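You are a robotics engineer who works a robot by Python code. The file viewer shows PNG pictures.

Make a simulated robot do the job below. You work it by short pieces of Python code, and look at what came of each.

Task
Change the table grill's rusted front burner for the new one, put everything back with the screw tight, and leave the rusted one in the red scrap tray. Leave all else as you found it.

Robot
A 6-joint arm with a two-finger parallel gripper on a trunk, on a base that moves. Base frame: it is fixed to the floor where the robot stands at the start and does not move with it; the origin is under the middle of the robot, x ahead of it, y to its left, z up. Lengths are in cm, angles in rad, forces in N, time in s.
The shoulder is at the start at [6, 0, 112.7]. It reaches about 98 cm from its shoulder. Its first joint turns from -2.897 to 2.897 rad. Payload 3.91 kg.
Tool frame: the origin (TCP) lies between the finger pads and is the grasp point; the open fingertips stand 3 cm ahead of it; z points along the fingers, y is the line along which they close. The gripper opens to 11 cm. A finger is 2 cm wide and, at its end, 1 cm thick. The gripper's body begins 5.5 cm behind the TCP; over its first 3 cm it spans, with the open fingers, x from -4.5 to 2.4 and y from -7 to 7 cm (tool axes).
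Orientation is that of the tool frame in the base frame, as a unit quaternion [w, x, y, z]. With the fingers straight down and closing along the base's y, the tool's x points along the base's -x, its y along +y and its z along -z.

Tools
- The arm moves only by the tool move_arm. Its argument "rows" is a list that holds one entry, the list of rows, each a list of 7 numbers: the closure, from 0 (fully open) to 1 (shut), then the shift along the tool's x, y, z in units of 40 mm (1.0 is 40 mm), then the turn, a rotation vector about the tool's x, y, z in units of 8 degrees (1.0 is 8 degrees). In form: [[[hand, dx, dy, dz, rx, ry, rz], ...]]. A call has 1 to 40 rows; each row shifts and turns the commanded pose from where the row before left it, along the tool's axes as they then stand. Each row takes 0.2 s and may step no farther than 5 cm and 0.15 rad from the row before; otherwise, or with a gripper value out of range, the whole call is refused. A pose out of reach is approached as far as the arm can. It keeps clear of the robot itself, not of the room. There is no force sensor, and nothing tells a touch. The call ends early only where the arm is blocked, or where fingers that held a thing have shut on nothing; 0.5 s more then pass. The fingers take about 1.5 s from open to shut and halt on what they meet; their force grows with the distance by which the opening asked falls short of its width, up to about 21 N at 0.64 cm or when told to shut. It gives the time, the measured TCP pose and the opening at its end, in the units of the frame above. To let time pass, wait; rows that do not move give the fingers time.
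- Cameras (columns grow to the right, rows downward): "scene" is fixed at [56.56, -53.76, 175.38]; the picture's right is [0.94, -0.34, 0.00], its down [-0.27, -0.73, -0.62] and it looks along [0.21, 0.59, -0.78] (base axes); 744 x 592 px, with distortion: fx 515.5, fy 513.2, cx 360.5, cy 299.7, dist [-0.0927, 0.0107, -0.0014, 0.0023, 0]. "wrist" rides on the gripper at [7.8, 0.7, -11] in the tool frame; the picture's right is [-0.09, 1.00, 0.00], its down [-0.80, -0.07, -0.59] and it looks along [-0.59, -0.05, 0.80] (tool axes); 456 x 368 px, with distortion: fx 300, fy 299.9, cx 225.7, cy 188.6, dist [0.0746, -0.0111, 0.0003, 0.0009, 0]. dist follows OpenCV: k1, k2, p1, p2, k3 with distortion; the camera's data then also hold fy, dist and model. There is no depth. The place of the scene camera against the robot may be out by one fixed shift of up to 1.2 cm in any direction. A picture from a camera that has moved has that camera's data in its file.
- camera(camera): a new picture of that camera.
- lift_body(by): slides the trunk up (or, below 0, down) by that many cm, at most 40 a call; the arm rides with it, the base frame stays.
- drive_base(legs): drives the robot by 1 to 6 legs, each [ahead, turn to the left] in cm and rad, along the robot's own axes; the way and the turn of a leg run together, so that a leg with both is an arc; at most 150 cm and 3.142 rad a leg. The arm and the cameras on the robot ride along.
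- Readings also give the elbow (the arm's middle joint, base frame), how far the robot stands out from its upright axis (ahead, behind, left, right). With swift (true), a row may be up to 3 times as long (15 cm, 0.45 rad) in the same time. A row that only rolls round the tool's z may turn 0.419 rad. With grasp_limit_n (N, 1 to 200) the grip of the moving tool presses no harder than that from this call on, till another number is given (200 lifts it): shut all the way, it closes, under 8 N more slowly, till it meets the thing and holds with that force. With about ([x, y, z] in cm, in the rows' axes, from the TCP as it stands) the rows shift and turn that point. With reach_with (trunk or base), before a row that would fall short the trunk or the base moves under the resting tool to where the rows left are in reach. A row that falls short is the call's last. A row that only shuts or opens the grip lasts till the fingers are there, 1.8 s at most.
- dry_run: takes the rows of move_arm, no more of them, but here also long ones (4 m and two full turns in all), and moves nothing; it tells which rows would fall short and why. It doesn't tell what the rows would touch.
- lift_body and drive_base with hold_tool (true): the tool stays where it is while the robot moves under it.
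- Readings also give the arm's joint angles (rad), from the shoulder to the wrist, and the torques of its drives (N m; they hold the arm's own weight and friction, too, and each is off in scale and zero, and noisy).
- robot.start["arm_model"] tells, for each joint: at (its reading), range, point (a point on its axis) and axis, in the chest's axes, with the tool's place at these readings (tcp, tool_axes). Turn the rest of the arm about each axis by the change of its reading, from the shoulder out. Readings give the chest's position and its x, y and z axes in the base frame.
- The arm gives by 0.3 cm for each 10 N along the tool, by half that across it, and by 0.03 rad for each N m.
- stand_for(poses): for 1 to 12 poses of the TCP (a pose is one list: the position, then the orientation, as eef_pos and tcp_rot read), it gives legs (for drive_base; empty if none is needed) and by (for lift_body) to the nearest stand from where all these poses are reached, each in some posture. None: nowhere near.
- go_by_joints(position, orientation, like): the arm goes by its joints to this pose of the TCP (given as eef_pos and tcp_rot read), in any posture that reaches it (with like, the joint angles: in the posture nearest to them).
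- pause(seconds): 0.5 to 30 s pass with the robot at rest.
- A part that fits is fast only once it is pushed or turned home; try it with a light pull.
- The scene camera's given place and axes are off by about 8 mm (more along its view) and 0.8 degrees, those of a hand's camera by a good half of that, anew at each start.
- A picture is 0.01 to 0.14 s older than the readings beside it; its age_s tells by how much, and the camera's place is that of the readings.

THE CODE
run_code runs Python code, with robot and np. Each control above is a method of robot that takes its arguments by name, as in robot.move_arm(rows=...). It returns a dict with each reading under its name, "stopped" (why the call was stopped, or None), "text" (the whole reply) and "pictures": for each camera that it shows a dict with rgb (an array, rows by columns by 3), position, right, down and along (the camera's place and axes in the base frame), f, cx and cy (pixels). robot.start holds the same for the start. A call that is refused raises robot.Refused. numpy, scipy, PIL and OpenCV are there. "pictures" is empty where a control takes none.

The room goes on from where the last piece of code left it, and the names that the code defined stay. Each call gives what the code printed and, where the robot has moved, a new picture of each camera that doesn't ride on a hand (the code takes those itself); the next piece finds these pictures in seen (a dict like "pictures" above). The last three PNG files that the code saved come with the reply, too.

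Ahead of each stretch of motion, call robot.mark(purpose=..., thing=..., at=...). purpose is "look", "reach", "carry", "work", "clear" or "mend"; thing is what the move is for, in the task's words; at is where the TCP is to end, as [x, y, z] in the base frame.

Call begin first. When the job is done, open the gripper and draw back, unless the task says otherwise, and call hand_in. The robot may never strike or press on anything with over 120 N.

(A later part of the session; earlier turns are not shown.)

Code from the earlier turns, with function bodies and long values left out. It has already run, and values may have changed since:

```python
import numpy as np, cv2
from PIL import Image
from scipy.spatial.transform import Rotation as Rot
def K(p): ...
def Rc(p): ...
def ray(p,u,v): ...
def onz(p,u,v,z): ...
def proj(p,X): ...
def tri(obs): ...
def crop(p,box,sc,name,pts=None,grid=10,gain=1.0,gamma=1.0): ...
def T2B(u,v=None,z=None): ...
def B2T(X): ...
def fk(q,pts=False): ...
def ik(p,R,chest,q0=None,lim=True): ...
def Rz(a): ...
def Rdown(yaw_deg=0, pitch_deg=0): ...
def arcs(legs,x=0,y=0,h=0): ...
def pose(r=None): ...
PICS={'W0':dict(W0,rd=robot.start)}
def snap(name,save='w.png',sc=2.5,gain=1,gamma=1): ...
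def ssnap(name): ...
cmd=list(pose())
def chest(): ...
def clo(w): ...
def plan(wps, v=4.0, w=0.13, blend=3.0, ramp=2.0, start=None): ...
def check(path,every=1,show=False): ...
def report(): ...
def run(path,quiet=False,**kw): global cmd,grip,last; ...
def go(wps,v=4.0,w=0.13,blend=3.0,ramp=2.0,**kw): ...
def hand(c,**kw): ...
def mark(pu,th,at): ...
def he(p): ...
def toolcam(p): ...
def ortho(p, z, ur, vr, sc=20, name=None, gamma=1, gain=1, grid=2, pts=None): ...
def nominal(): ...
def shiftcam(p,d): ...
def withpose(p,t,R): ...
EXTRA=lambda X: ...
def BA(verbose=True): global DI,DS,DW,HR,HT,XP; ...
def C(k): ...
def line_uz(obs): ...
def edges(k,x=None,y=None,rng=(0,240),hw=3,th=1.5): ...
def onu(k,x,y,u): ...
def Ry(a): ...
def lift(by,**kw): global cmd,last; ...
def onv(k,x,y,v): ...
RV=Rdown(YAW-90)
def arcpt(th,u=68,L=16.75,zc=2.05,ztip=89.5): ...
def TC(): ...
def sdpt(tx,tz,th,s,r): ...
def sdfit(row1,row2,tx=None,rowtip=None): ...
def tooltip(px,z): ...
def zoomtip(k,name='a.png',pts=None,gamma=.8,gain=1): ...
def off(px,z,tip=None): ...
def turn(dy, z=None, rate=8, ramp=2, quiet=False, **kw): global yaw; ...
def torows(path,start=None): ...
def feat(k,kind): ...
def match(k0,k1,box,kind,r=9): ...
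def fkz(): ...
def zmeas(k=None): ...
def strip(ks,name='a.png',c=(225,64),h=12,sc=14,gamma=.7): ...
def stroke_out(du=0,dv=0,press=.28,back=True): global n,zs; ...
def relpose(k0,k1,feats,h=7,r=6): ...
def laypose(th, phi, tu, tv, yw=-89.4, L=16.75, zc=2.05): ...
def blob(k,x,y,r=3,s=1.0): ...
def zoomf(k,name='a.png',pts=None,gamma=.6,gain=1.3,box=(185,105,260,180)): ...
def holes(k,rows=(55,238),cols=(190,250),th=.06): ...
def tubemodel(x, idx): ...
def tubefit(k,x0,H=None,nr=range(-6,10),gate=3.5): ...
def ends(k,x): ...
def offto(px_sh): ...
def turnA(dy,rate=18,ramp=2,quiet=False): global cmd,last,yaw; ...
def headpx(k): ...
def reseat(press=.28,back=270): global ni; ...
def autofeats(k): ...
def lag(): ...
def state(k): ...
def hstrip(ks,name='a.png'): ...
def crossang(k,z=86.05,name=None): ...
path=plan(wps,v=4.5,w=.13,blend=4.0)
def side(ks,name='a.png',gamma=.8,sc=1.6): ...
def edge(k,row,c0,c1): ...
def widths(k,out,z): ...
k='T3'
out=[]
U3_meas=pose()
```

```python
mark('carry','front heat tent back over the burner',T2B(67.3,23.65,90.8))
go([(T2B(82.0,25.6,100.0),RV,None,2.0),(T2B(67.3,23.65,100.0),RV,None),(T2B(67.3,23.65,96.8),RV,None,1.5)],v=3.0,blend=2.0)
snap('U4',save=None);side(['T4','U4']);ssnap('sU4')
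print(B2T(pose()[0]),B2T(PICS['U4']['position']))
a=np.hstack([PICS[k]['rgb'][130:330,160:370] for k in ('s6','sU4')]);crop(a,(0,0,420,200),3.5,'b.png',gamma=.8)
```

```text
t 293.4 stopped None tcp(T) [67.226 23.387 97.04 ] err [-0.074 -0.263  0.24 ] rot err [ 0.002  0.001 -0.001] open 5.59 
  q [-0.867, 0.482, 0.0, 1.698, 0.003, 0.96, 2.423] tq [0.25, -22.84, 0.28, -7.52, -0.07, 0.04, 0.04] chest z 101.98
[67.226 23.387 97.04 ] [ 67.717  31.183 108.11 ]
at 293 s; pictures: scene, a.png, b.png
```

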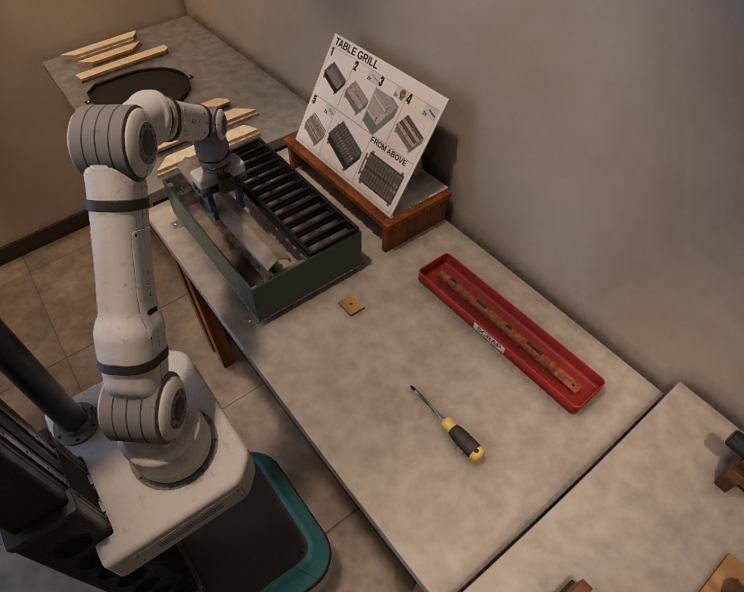

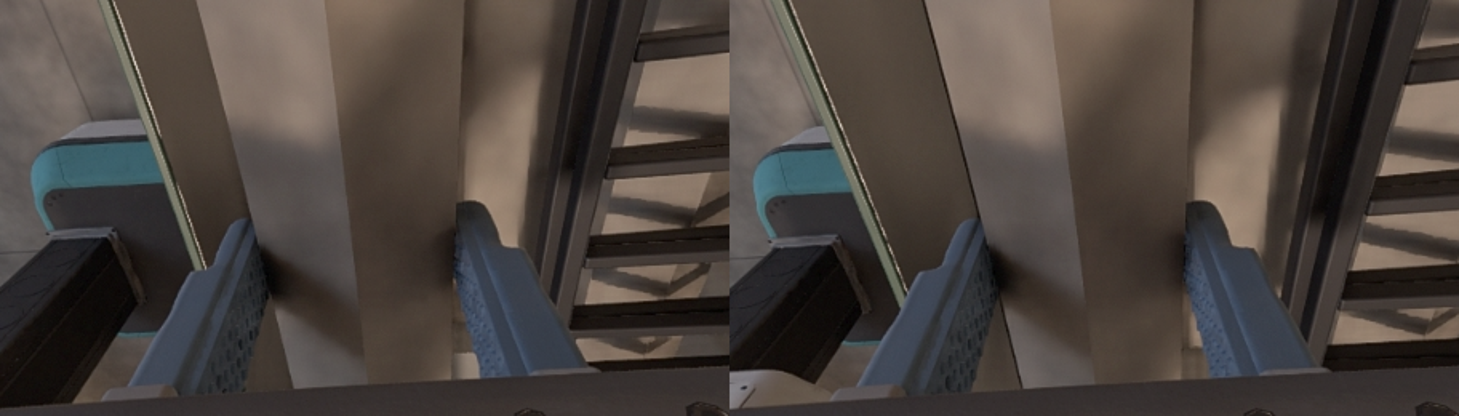

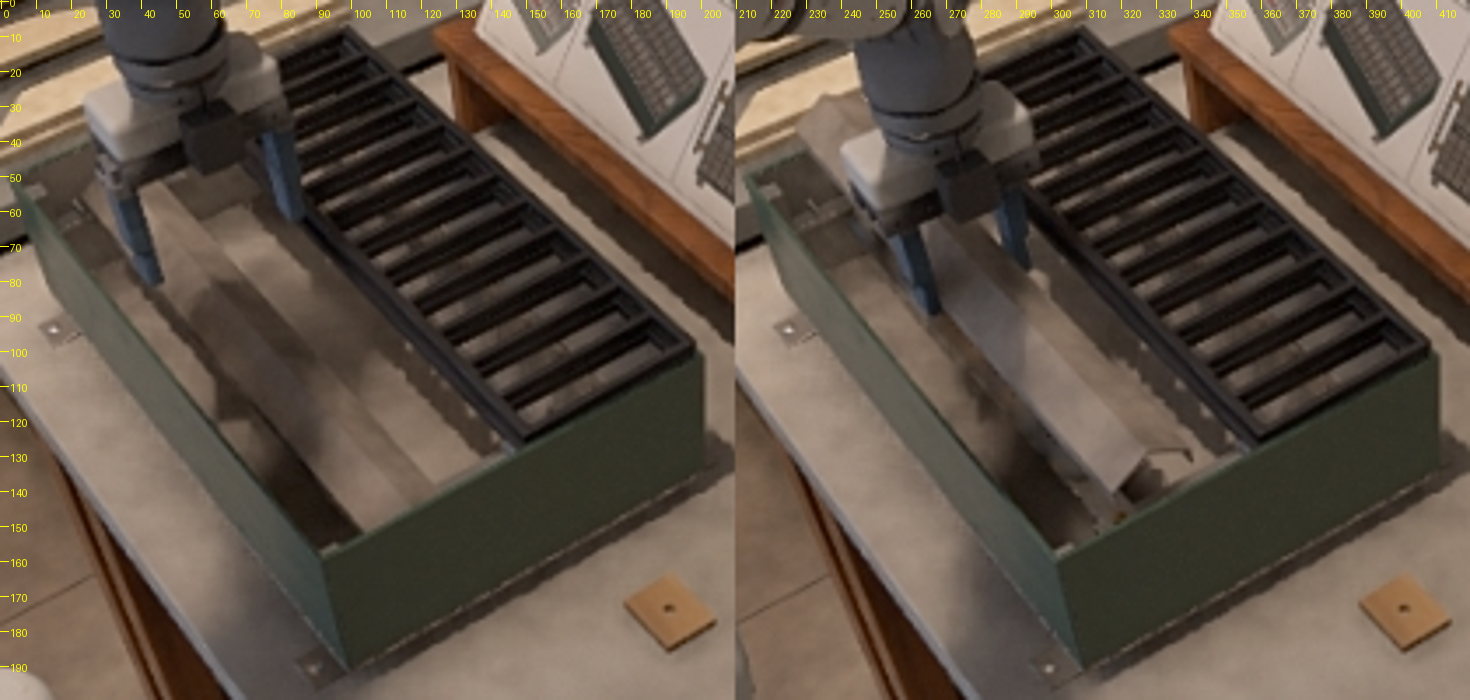

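```python
def tent(k):
    out=[]
    for row in (10,60,110,225):
        l0=int(123+row*.255);l=edge(k,row,l0-4,l0+7);r0=int(290-row*.042);r=edge(k,row,r0-5,r0+6);out.append((row,round(float(l),1),round(float(r),1)))
    z=B2T(PICS[k]['position'])[2]-13.36
    print(k,out);print('   ',[(B2T(onz(C(k),l,row,z)).round(2)[:2].tolist(),round(float(B2T(onz(C(k),r,row,z))[0]),2)) for row,l,r in out])
for k in ('T3','T4','T5','U3','U4'): tent(k)
print(zmeas('U4'))
ortho(C('sU4'),94.75,(58,80),(-4,52),22,'a.png',.7,2)
ortho(C('sU4'),93.2,(58,80),(-4,52),22,'b.png',.7,2)
```

```text
T3 [(10, 124.8, 289.5), (60, 137.6, 287.6), (110, 150.5, 285.3), (225, 178.9, 283.3)]
    [([64.04, 30.02], 70.03), ([64.05, 28.34], 70.06), ([64.08, 26.26], 70.07), ([64.14, 19.21], 70.25)]
T4 [(10, 124.8, 289.6), (60, 137.7, 287.4), (110, 150.5, 289.4), (225, 178.9, 282.0)]
    [([63.89, 29.78], 69.9), ([63.91, 28.09], 69.91), ([63.94, 26.02], 70.12), ([64.01, 18.97], 70.04)]
T5 [(10, 124.9, 289.6), (60, 137.8, 287.5), (110, 149.9, 285.6), (225, 178.9, 281.8)]
    [([79.11, 31.81], 85.11), ([79.13, 30.12], 85.13), ([79.12, 28.05], 85.16), ([79.22, 21.0], 85.24)]
U3 [(10, 124.3, 289.7), (60, 137.4, 287.4), (110, 150.1, 285.6), (225, 178.8, 282.1)]
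    [([78.89, 31.81], 84.91), ([78.91, 30.13], 84.92), ([78.93, 28.05], 84.95), ([79.0, 21.02], 85.03)]
U4 [(10, 123.9, 289.5), (60, 137.0, 287.1), (110, 149.7, 289.3), (225, 178.5, 282.2)]
    [([63.99, 29.77], 70.02), ([64.01, 28.08], 70.03), ([64.03, 26.01], 70.23), ([64.11, 18.98], 70.17)]
[97.04 97.1  97.07]
at 293 s; pictures: a.png, b.png
```

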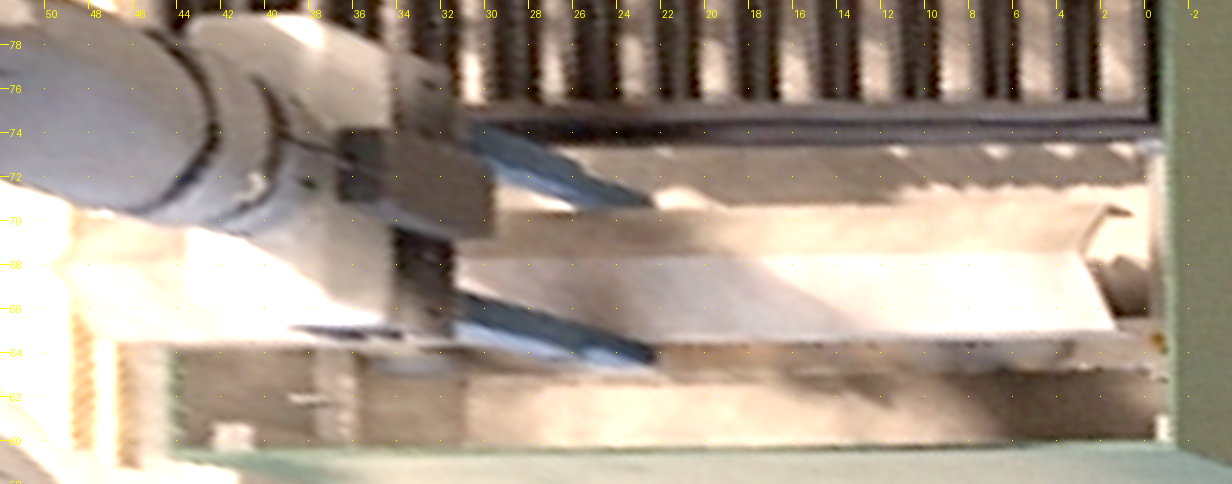

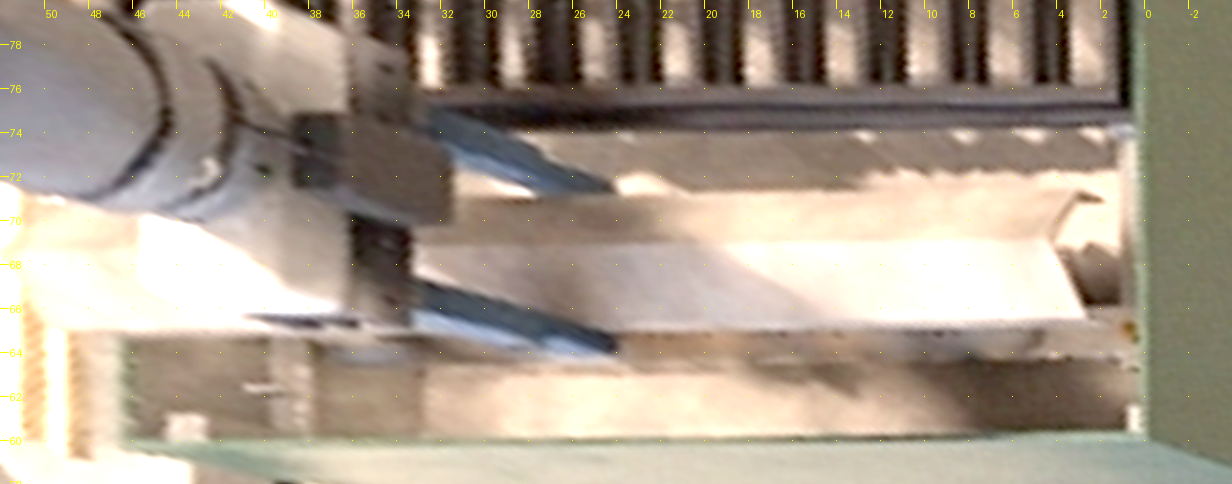

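```python
def tw(k):
    o=[]
    for row in (10,60):
        l0=int(123+row*.255);l=edge(k,row,l0-6,l0+9);r0=int(290-row*.042);r=edge(k,row,r0-7,r0+8);o.append(r-l)
    return np.array(o)
go([(T2B(67.34,23.75,93.3),RV,None)],v=1.2,ramp=1)
snap('U5',save=None);print(tw('U4'),tw('U5'))
if abs(tw('U5')[0]-tw('U4')[0])<1.5:
    go([(T2B(67.34,23.75,90.6),RV,None)],v=1.0,ramp=1.5)
    snap('U6',save=None);print(tw('U6'));side(['T3','U6']);tent('U6');print(zmeas('U6'))
ssnap('sU6');a=np.hstack([PICS[k]['rgb'][130:330,160:370] for k in ('s6','sU6')]);crop(a,(0,0,420,200),3.5,'b.png',gamma=.8)
```

```text
t 294.5 stopped None tcp(T) [67.336 23.436 93.32 ] err [-0.004 -0.314  0.02 ] rot err [ 0.     0.    -0.001] open 5.59 
  q [-0.867, 0.531, 0.0, 1.726, 0.003, 0.883, 2.423] tq [-0.3, -24.34, 0.39, -7.76, -0.09, 0.03, 0.05] chest z 101.98
[165.605 150.176] [165.536 150.002]
t 295.7 stopped None tcp(T) [67.226 23.722 90.81 ] err [-0.114 -0.028  0.21 ] rot err [ 0.006  0.002 -0.001] open 5.59 
  q [-0.869, 0.571, 0.0, 1.744, 0.005, 0.826, 2.423] tq [1.05, -21.87, 0.38, -6.94, -0.16, 0.07, -0.1] chest z 101.99
[165.507 150.202]
U6 [(10, 124.1, 289.7), (60, 137.3, 287.5), (110, 150.1, 285.4), (225, 178.8, 283.6)]
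    [([64.22, 29.91], 70.26), ([64.25, 28.22], 70.28), ([64.27, 26.14], 70.29), ([64.34, 19.08], 70.48)]
[90.81 90.83 90.76]
at 296 s; pictures: scene, a.png, b.png
```

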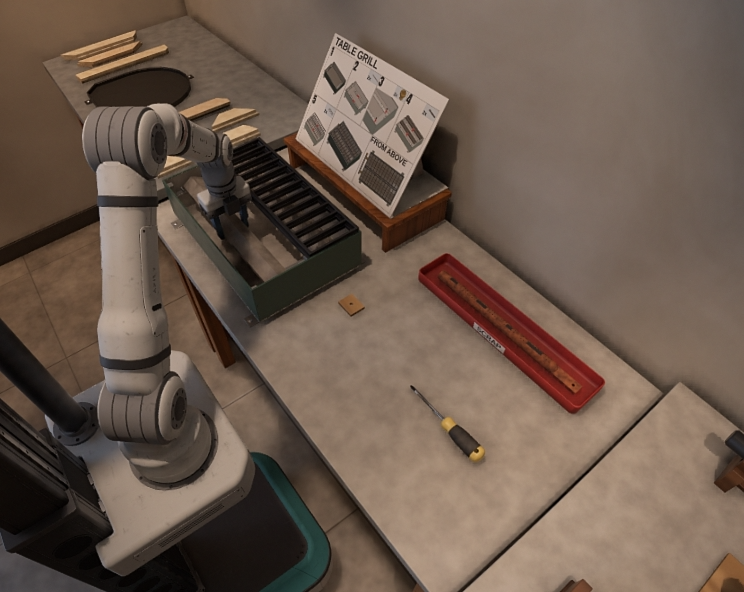

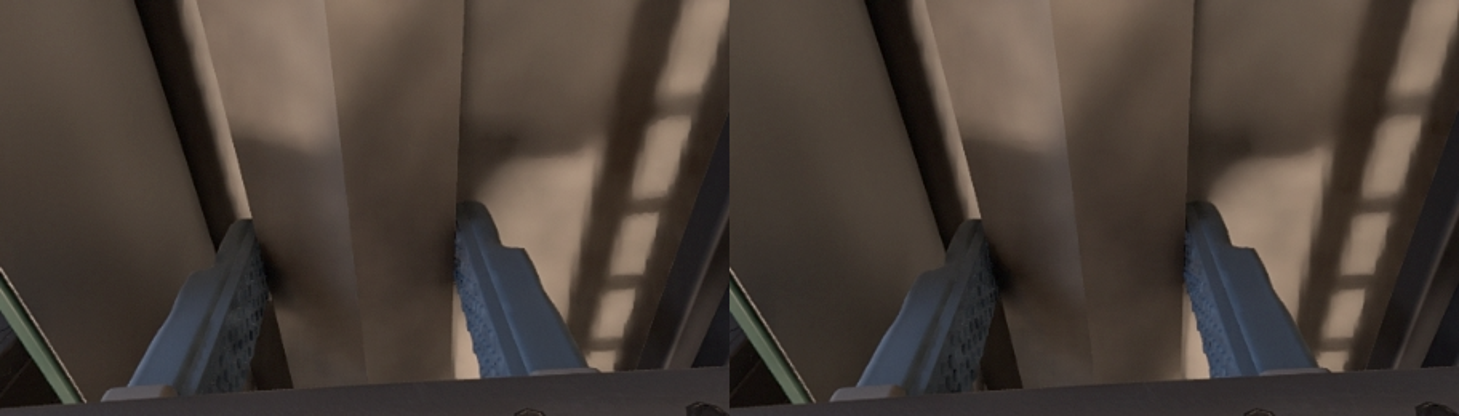

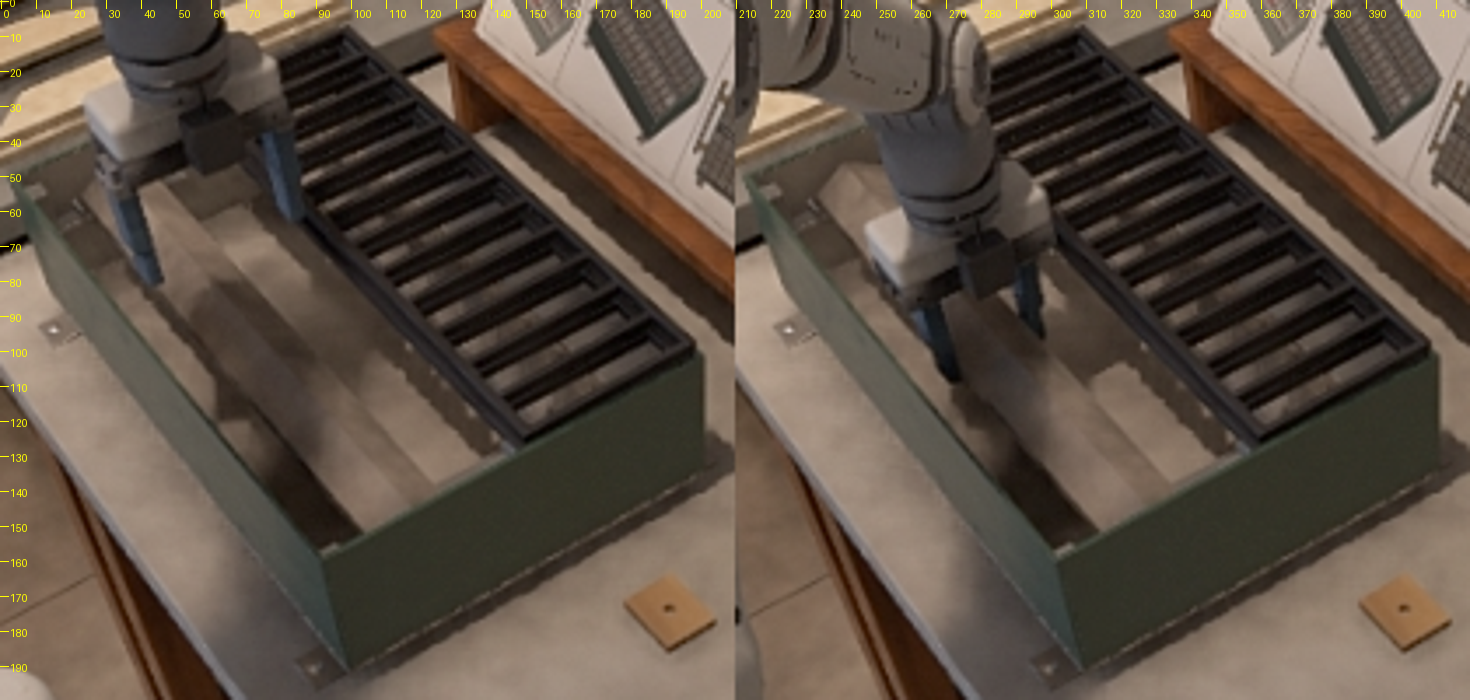

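```python
def tentz(k):
    o=[]
    for row in (10,60,90):
        l0=int(123+row*.255);l=edge(k,row,l0-8,l0+12);r0=int(290-row*.042);r=edge(k,row,r0-10,r0+10)
        zs=np.array([87.,90.]);w=[B2T(onz(C(k),r,row,z))[0]-B2T(onz(C(k),l,row,z))[0] for z in zs];z=np.interp(6.0,w[::-1],zs[::-1])
        o.append((round(float(l),1),round(float(r),1),round(float(z),2),round(float(B2T(onz(C(k),l,row,z))[0]),2)))
    print(k,o)
for k in ('T2','T3','U6'):tentz(k)
```

```text
T2 [(124.6, 288.5, 88.63, 64.1), (137.5, 286.4, 88.64, 64.12), (145.3, 285.1, 88.61, 64.13)]
T3 [(124.8, 289.5, 88.5, 64.03), (137.6, 287.6, 88.53, 64.06), (145.5, 286.2, 88.5, 64.07)]
U6 [(124.1, 289.7, 88.51, 64.25), (137.3, 287.5, 88.5, 64.26), (145.1, 286.3, 88.49, 64.28)]
at 296 s; pictures: none, as the robot has not moved
```

```python
mark('clear','front heat tent',cmd[0])
hand(clo(7.5))
snap('U7',save=None);tentz('U7');side(['T2','U7','G7','G6'])
# plan on to the grate
RG=Rdown(0.6)
wps=[(T2B(67.34,23.75,100.0),RV,None,3.0),(T2B(81.4,23.7,101.5),RG,clo(9.4)),(T2B(81.4,23.7,99.3),RG,None,1.5)]
path=plan(wps,v=4,w=.14,blend=2.0);check(path)
for p,R,g in path: print(B2T(p).round(1),round(g,2),round(np.degrees(Rot.from_matrix(RV.T@R).magnitude())))
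```

```text
t 296.5 stopped None tcp(T) [67.382 23.652 90.63 ] err [ 0.042 -0.098  0.03 ] rot err [ 0.005  0.004 -0.001] open 7.51 
  q [-0.869, 0.574, 0.0, 1.742, 0.007, 0.826, 2.421] tq [-0.03, -22.21, 0.11, -5.98, -0.13, -0.01, -0.01] chest z 101.98
U7 [(121.3, 287.6, 88.53, 64.0), (131.1, 285.8, 88.83, 63.98), (142.7, 284.8, 88.52, 64.04)]
Traceback (most recent call last):
  File "code121", line 7, in <module>
    path=plan(wps,v=4,w=.14,blend=2.0);check(path)
                                       ~~~~~^^^^^^
  File "code7", line 41, in check
    q,e=ik(p,R,chest(),q);Q.append(q);E.append(e)
        ~~^^^^^^^^^^^^^^^
  File "code4", line 26, in ik
    if lim: r=least_squares(f,np.clip(q0[IDX],RG[IDX,0]+1e-3,RG[IDX,1]-1e-3),bounds=(RG[IDX,0],RG[IDX,1]))
                                              ~~^^^^^^^
IndexError: index 3 is out of bounds for axis 0 with size 3
at 297 s; pictures: scene, a.png
```

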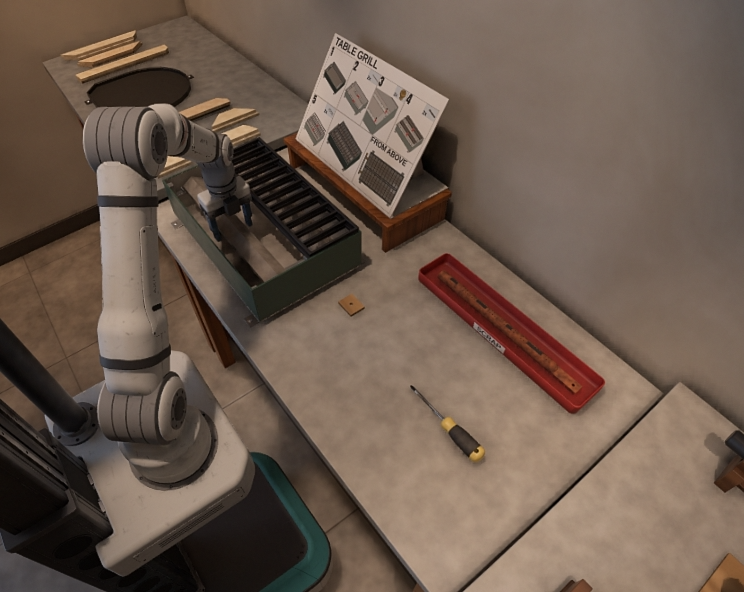

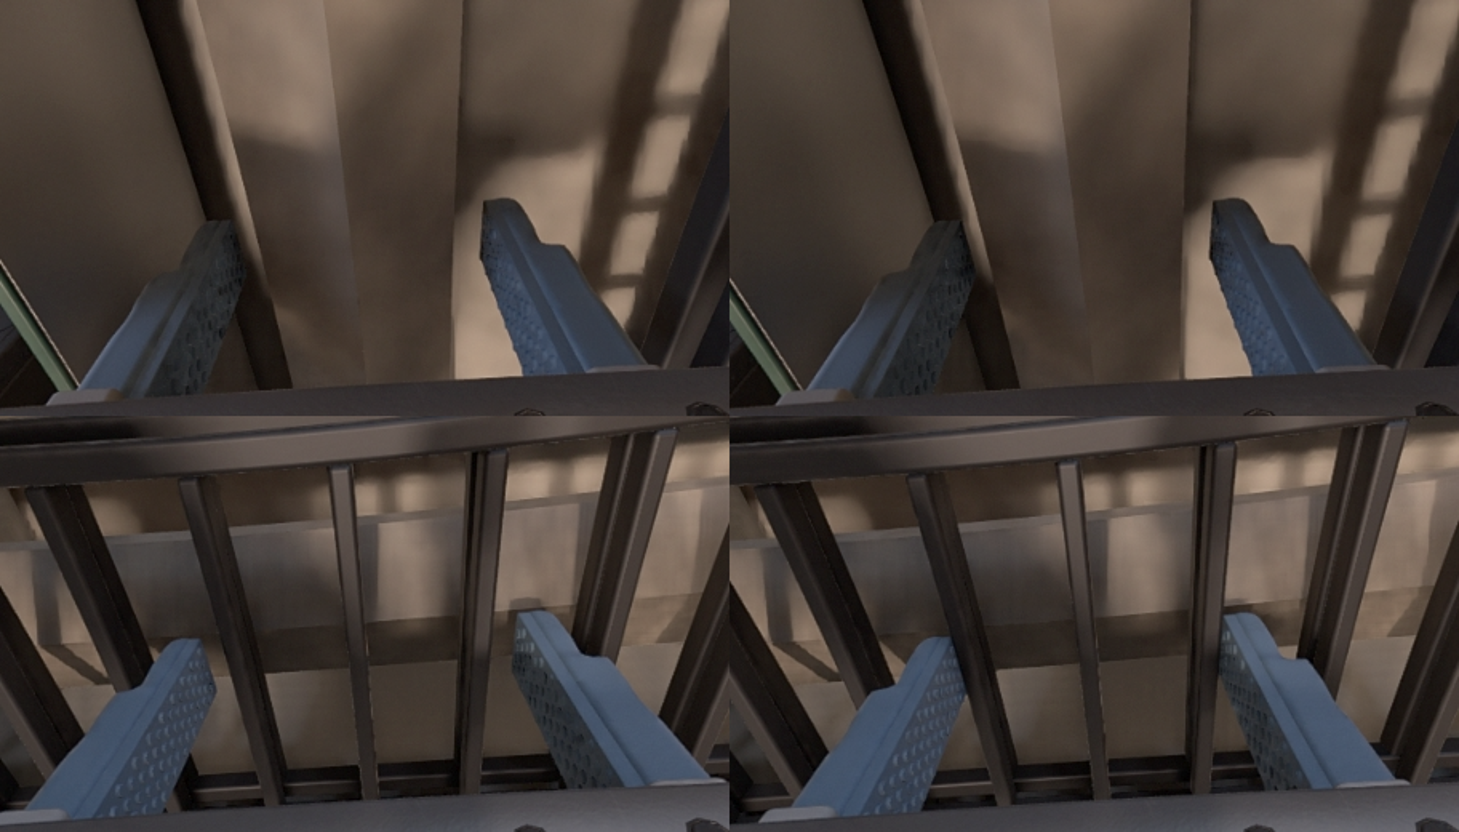

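```python
am=robot.start['arm_model'];print(type(am), am.keys() if isinstance(am,dict) else am[:1])
js=am['joints'] if isinstance(am,dict) and 'joints' in am else am
RG=np.array([j['range'] for j in js]);print(RG)
RGR=Rdown(0.6)
wps=[(T2B(67.34,23.75,100.0),RV,None,3.0),(T2B(81.35,23.75,101.0),RGR,clo(9.6)),(T2B(81.35,23.75,98.3),RGR,None,1.5)]
path=plan(wps,v=4,w=.14,blend=2.0);check(path)
for p,R,g in path: print(B2T(p).round(1),round(g,2),round(np.degrees(Rot.from_matrix(RV.T@R).magnitude())))
```

```text
<class 'dict'> dict_keys(['at', 'range', 'point', 'axis', 'slides', 'tcp', 'tool_axes'])
Traceback (most recent call last):
  File "code122", line 3, in <module>
    RG=np.array([j['range'] for j in js]);print(RG)
                 ~^^^^^^^^^
TypeError: string indices must be integers, not 'str'
at 297 s; pictures: none, as the robot has not moved
```

```python
RG=np.array(am['range']);print(RG)
RGR=Rdown(0.6)
wps=[(T2B(67.34,23.75,100.0),RV,None,3.0),(T2B(81.35,23.75,101.0),RGR,clo(9.6)),(T2B(81.35,23.75,98.3),RGR,None,1.5)]
path=plan(wps,v=4,w=.14,blend=2.0);check(path)
for p,R,g in path: print(B2T(p).round(1),round(g,2),round(np.degrees(Rot.from_matrix(RV.T@R).magnitude())))
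```

```text
[[-2.862  2.862]
 [-1.466  2.059]
 [ 0.     0.   ]
 [ 0.035  2.566]
 [-2.862  2.862]
 [-2.007  2.007]
 [-3.002  3.002]]
rows 19 maxerr 0.0 
 min [-0.87   0.469  0.     1.237  0.     0.838  0.69 ] 
 max [-0.704  0.715  0.     1.738  0.     1.213  2.426] 
 step [0.016 0.037 0.    0.042 0.    0.063 0.149]
[67.3 23.8 91.3] 0.32 0
[67.3 23.8 93.5] 0.32 0
[67.3 23.8 96.3] 0.32 0
[67.5 23.8 98.9] 0.32 1
[68.3 23.8 99.9] 0.31 6
[ 69.4  23.8 100.1] 0.29 13
[ 70.5  23.8 100.2] 0.27 21
[ 71.7  23.7 100.3] 0.26 28
[ 72.9  23.8 100.4] 0.24 36
[ 74.1  23.8 100.5] 0.23 43
[ 75.3  23.7 100.6] 0.21 51
[ 76.5  23.8 100.7] 0.19 59
[ 77.7  23.8 100.7] 0.18 66
[ 78.9  23.7 100.8] 0.16 74
[ 80.   23.7 100.9] 0.15 81
[ 80.9  23.8 100.6] 0.13 87
[81.3 23.7 99.7] 0.13 90
[81.4 23.8 98.7] 0.13 90
[81.4 23.8 98.3] 0.13 90
at 297 s; pictures: none, as the robot has not moved
```

```python
mark('reach','front grate',T2B(81.35,23.7,96.3))
run(path)
snap('V1',save=None);side(['G7','V1']);ssnap('sV1')
ortho(C('V1'),94.1,(72,90),(12,36),45,'c.png',.6,1)
a=np.hstack([PICS[k]['rgb'][130:330,160:370] for k in ('s5','sV1')]);crop(a,(0,0,420,200),3.5,'b.png',gamma=.8)
```

```text
t 300.8 stopped None tcp(T) [81.127 23.529 98.32 ] err [-0.223 -0.221  0.02 ] rot err [ 0.002 -0.     0.001] open 9.42 
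  q [-0.703, 0.709, 0.0, 1.264, 0.002, 1.169, 0.689] tq [0.14, -25.49, 0.4, -8.23, -0.1, 0.05, 0.04] chest z 101.98
at 301 s; pictures: scene, a.png, c.png, b.png
```

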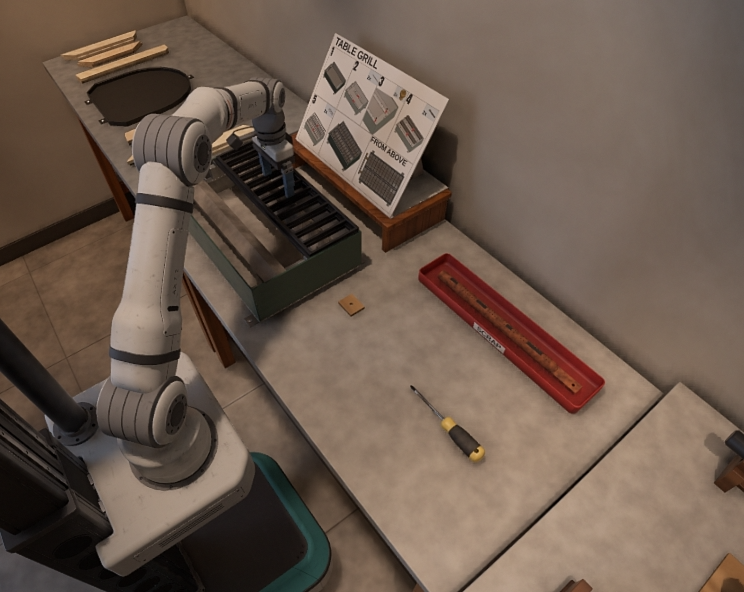

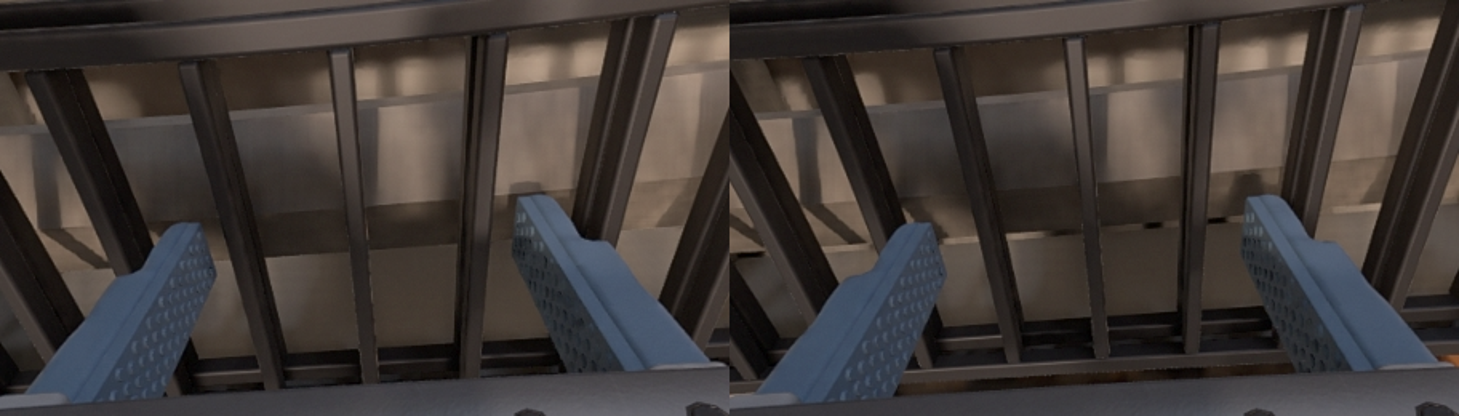

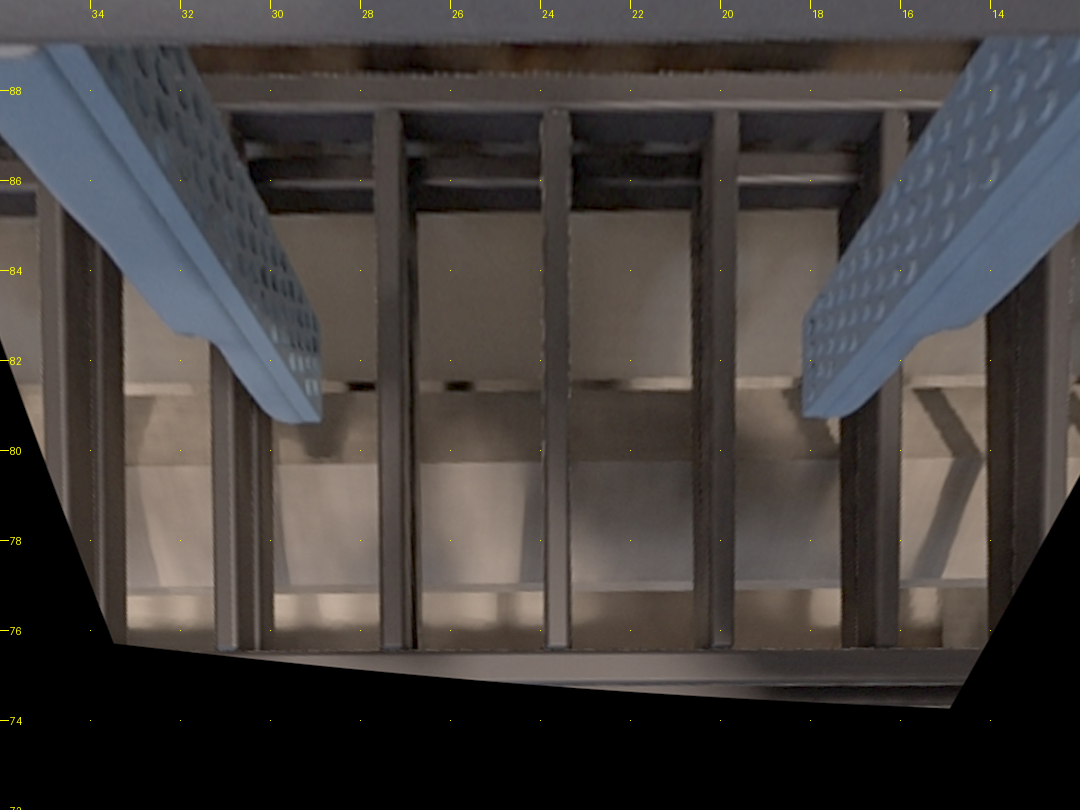

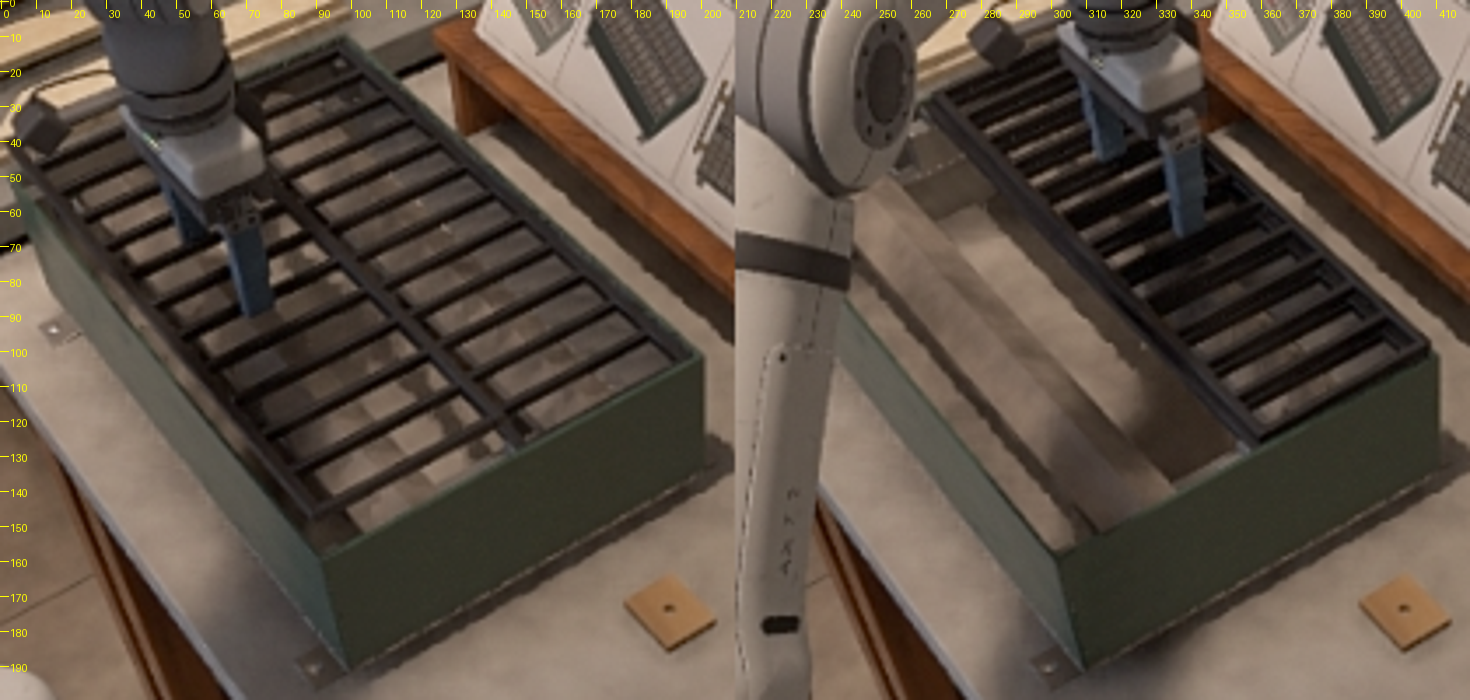

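```python
ims=[]
for k,z in (('G2',92.9),('G3',92.9),('G4',92.9),('G5',96.6),('G6',94.1),('V1',94.1)):
    u0=B2T(PICS[k]['position'])[0];u0=58 if u0<65 else 72
    ortho(C(k),z,(u0,u0+20),(14,33),25,'t.png',.6,1);ims.append(np.array(Image.open('t.png').convert('RGB')))
Image.fromarray(np.vstack([np.hstack(ims[:3]),np.hstack(ims[3:])])).save('t.png')
side(['G3','G4','G5','G6'])
```

```text
at 301 s; pictures: t.png, a.png
```

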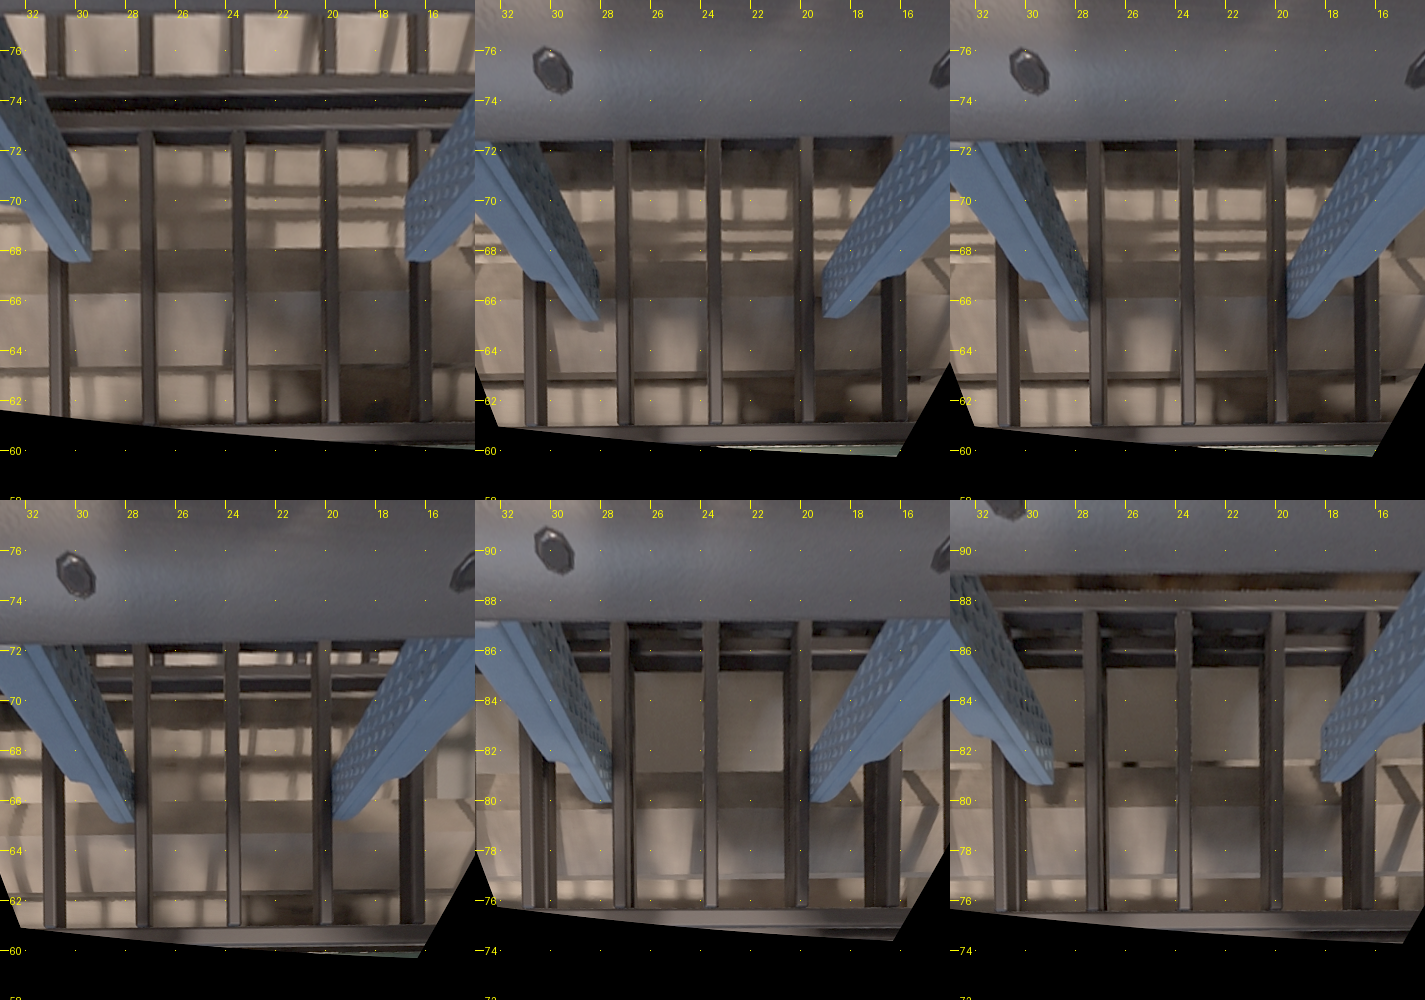

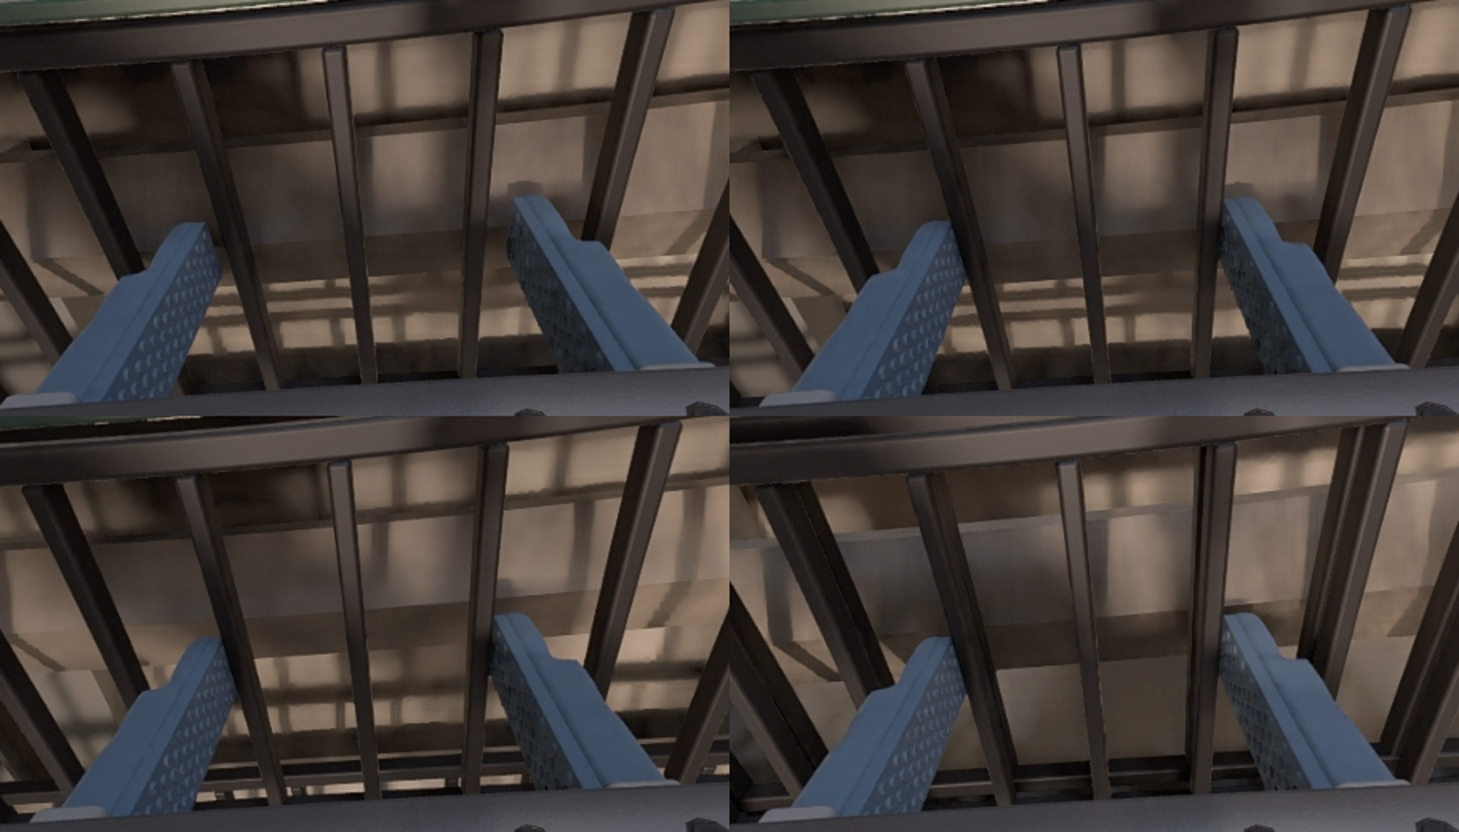

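```python
g=T2B(81.5,23.78,96.2)
run(plan([(g,RGR,None)],v=1.2,ramp=1)+[(g,RGR,1.0)],grasp_limit_n=200)
snap('V2',save=None);side(['G4','V2'])
for box in ((195,15,235,45),(100,25,140,55),(280,5,325,40)): print(match('G4','V2',box,'g')[0].round(2),match('G6','V2',box,'g')[0].round(2))
V2_meas=pose()
```

```text
t 302.8 stopped None tcp(T) [81.323 23.521 96.19 ] err [-0.177 -0.259 -0.01 ] rot err [ 0.002 -0.    -0.001] open 8.08 
  q [-0.703, 0.733, 0.0, 1.279, 0.002, 1.129, 0.689] tq [0.55, -25.42, 0.4, -7.0, -0.05, -0.17, -0.11] chest z 101.98
[2. 9.] [ 0.68 -1.7 ]
[ 1.14 -5.18] [ 0.45 -2.82]
Traceback (most recent call last):
  File "code126", line 4, in <module>
    for box in ((195,15,235,45),(100,25,140,55),(280,5,325,40)): print(match('G4','V2',box,'g')[0].round(2),match('G6','V2',box,'g')[0].round(2))
                                                                       ~~~~~^^^^^^^^^^^^^^^^^^^
  File "code50", line 16, in match
    m=cv2.matchTemplate(I,T,cv2.TM_CCOEFF_NORMED);j,i=np.unravel_index(m.argmax(),m.shape)
cv2.error: OpenCV(4.12.0) /io/opencv/modules/imgproc/src/templmatch.cpp:1179: error: (-215:Assertion failed) _img.size().height <= _templ.size().height && _img.size().width <= _templ.size().width in function 'matchTemplate'
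at 303 s; pictures: scene, a.png
```

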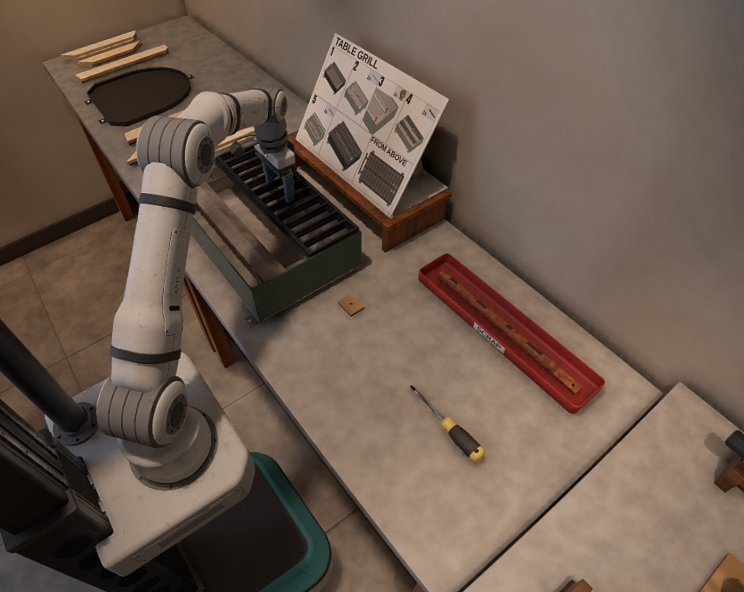

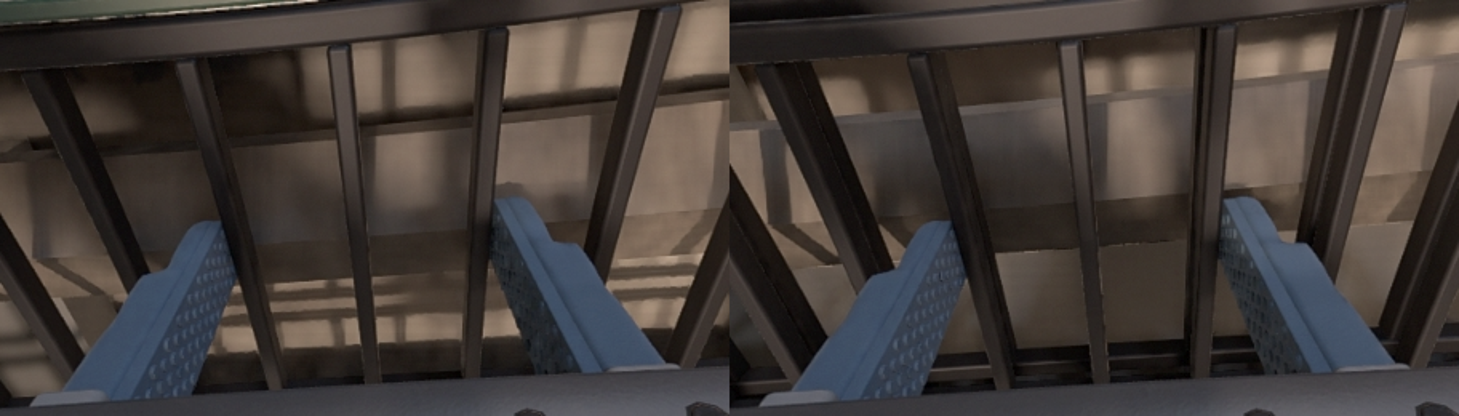

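```python
mark('carry','front grate back into the grill',T2B(67.0,23.7,95.1))
go([(T2B(81.4,23.78,98.8),RGR,None,1.5),(T2B(67.05,23.7,98.8),RGR,None),(T2B(67.05,23.7,97.4),RGR,None,1.0)],v=2.5,blend=1.3)
snap('V3',save=None);side(['G4','V3']);ssnap('sV3');print(zmeas('V3'))
a=np.hstack([PICS[k]['rgb'][130:330,160:370] for k in ('s5','sV3')]);crop(a,(0,0,420,200),3.5,'b.png',gamma=.8)
```

```text
t 305.5 stopped None tcp(T) [67.065 23.542 97.34 ] err [ 0.015 -0.158 -0.06 ] rot err [ 0.     0.002 -0.001] open 8.08 
  q [-0.874, 0.478, 0.0, 1.695, 0.002, 0.969, 0.86] tq [0.35, -27.19, 0.43, -11.06, -0.18, 0.04, -0.02] chest z 101.98
[97.34 97.39 97.42]
at 305 s; pictures: scene, a.png, b.png
```

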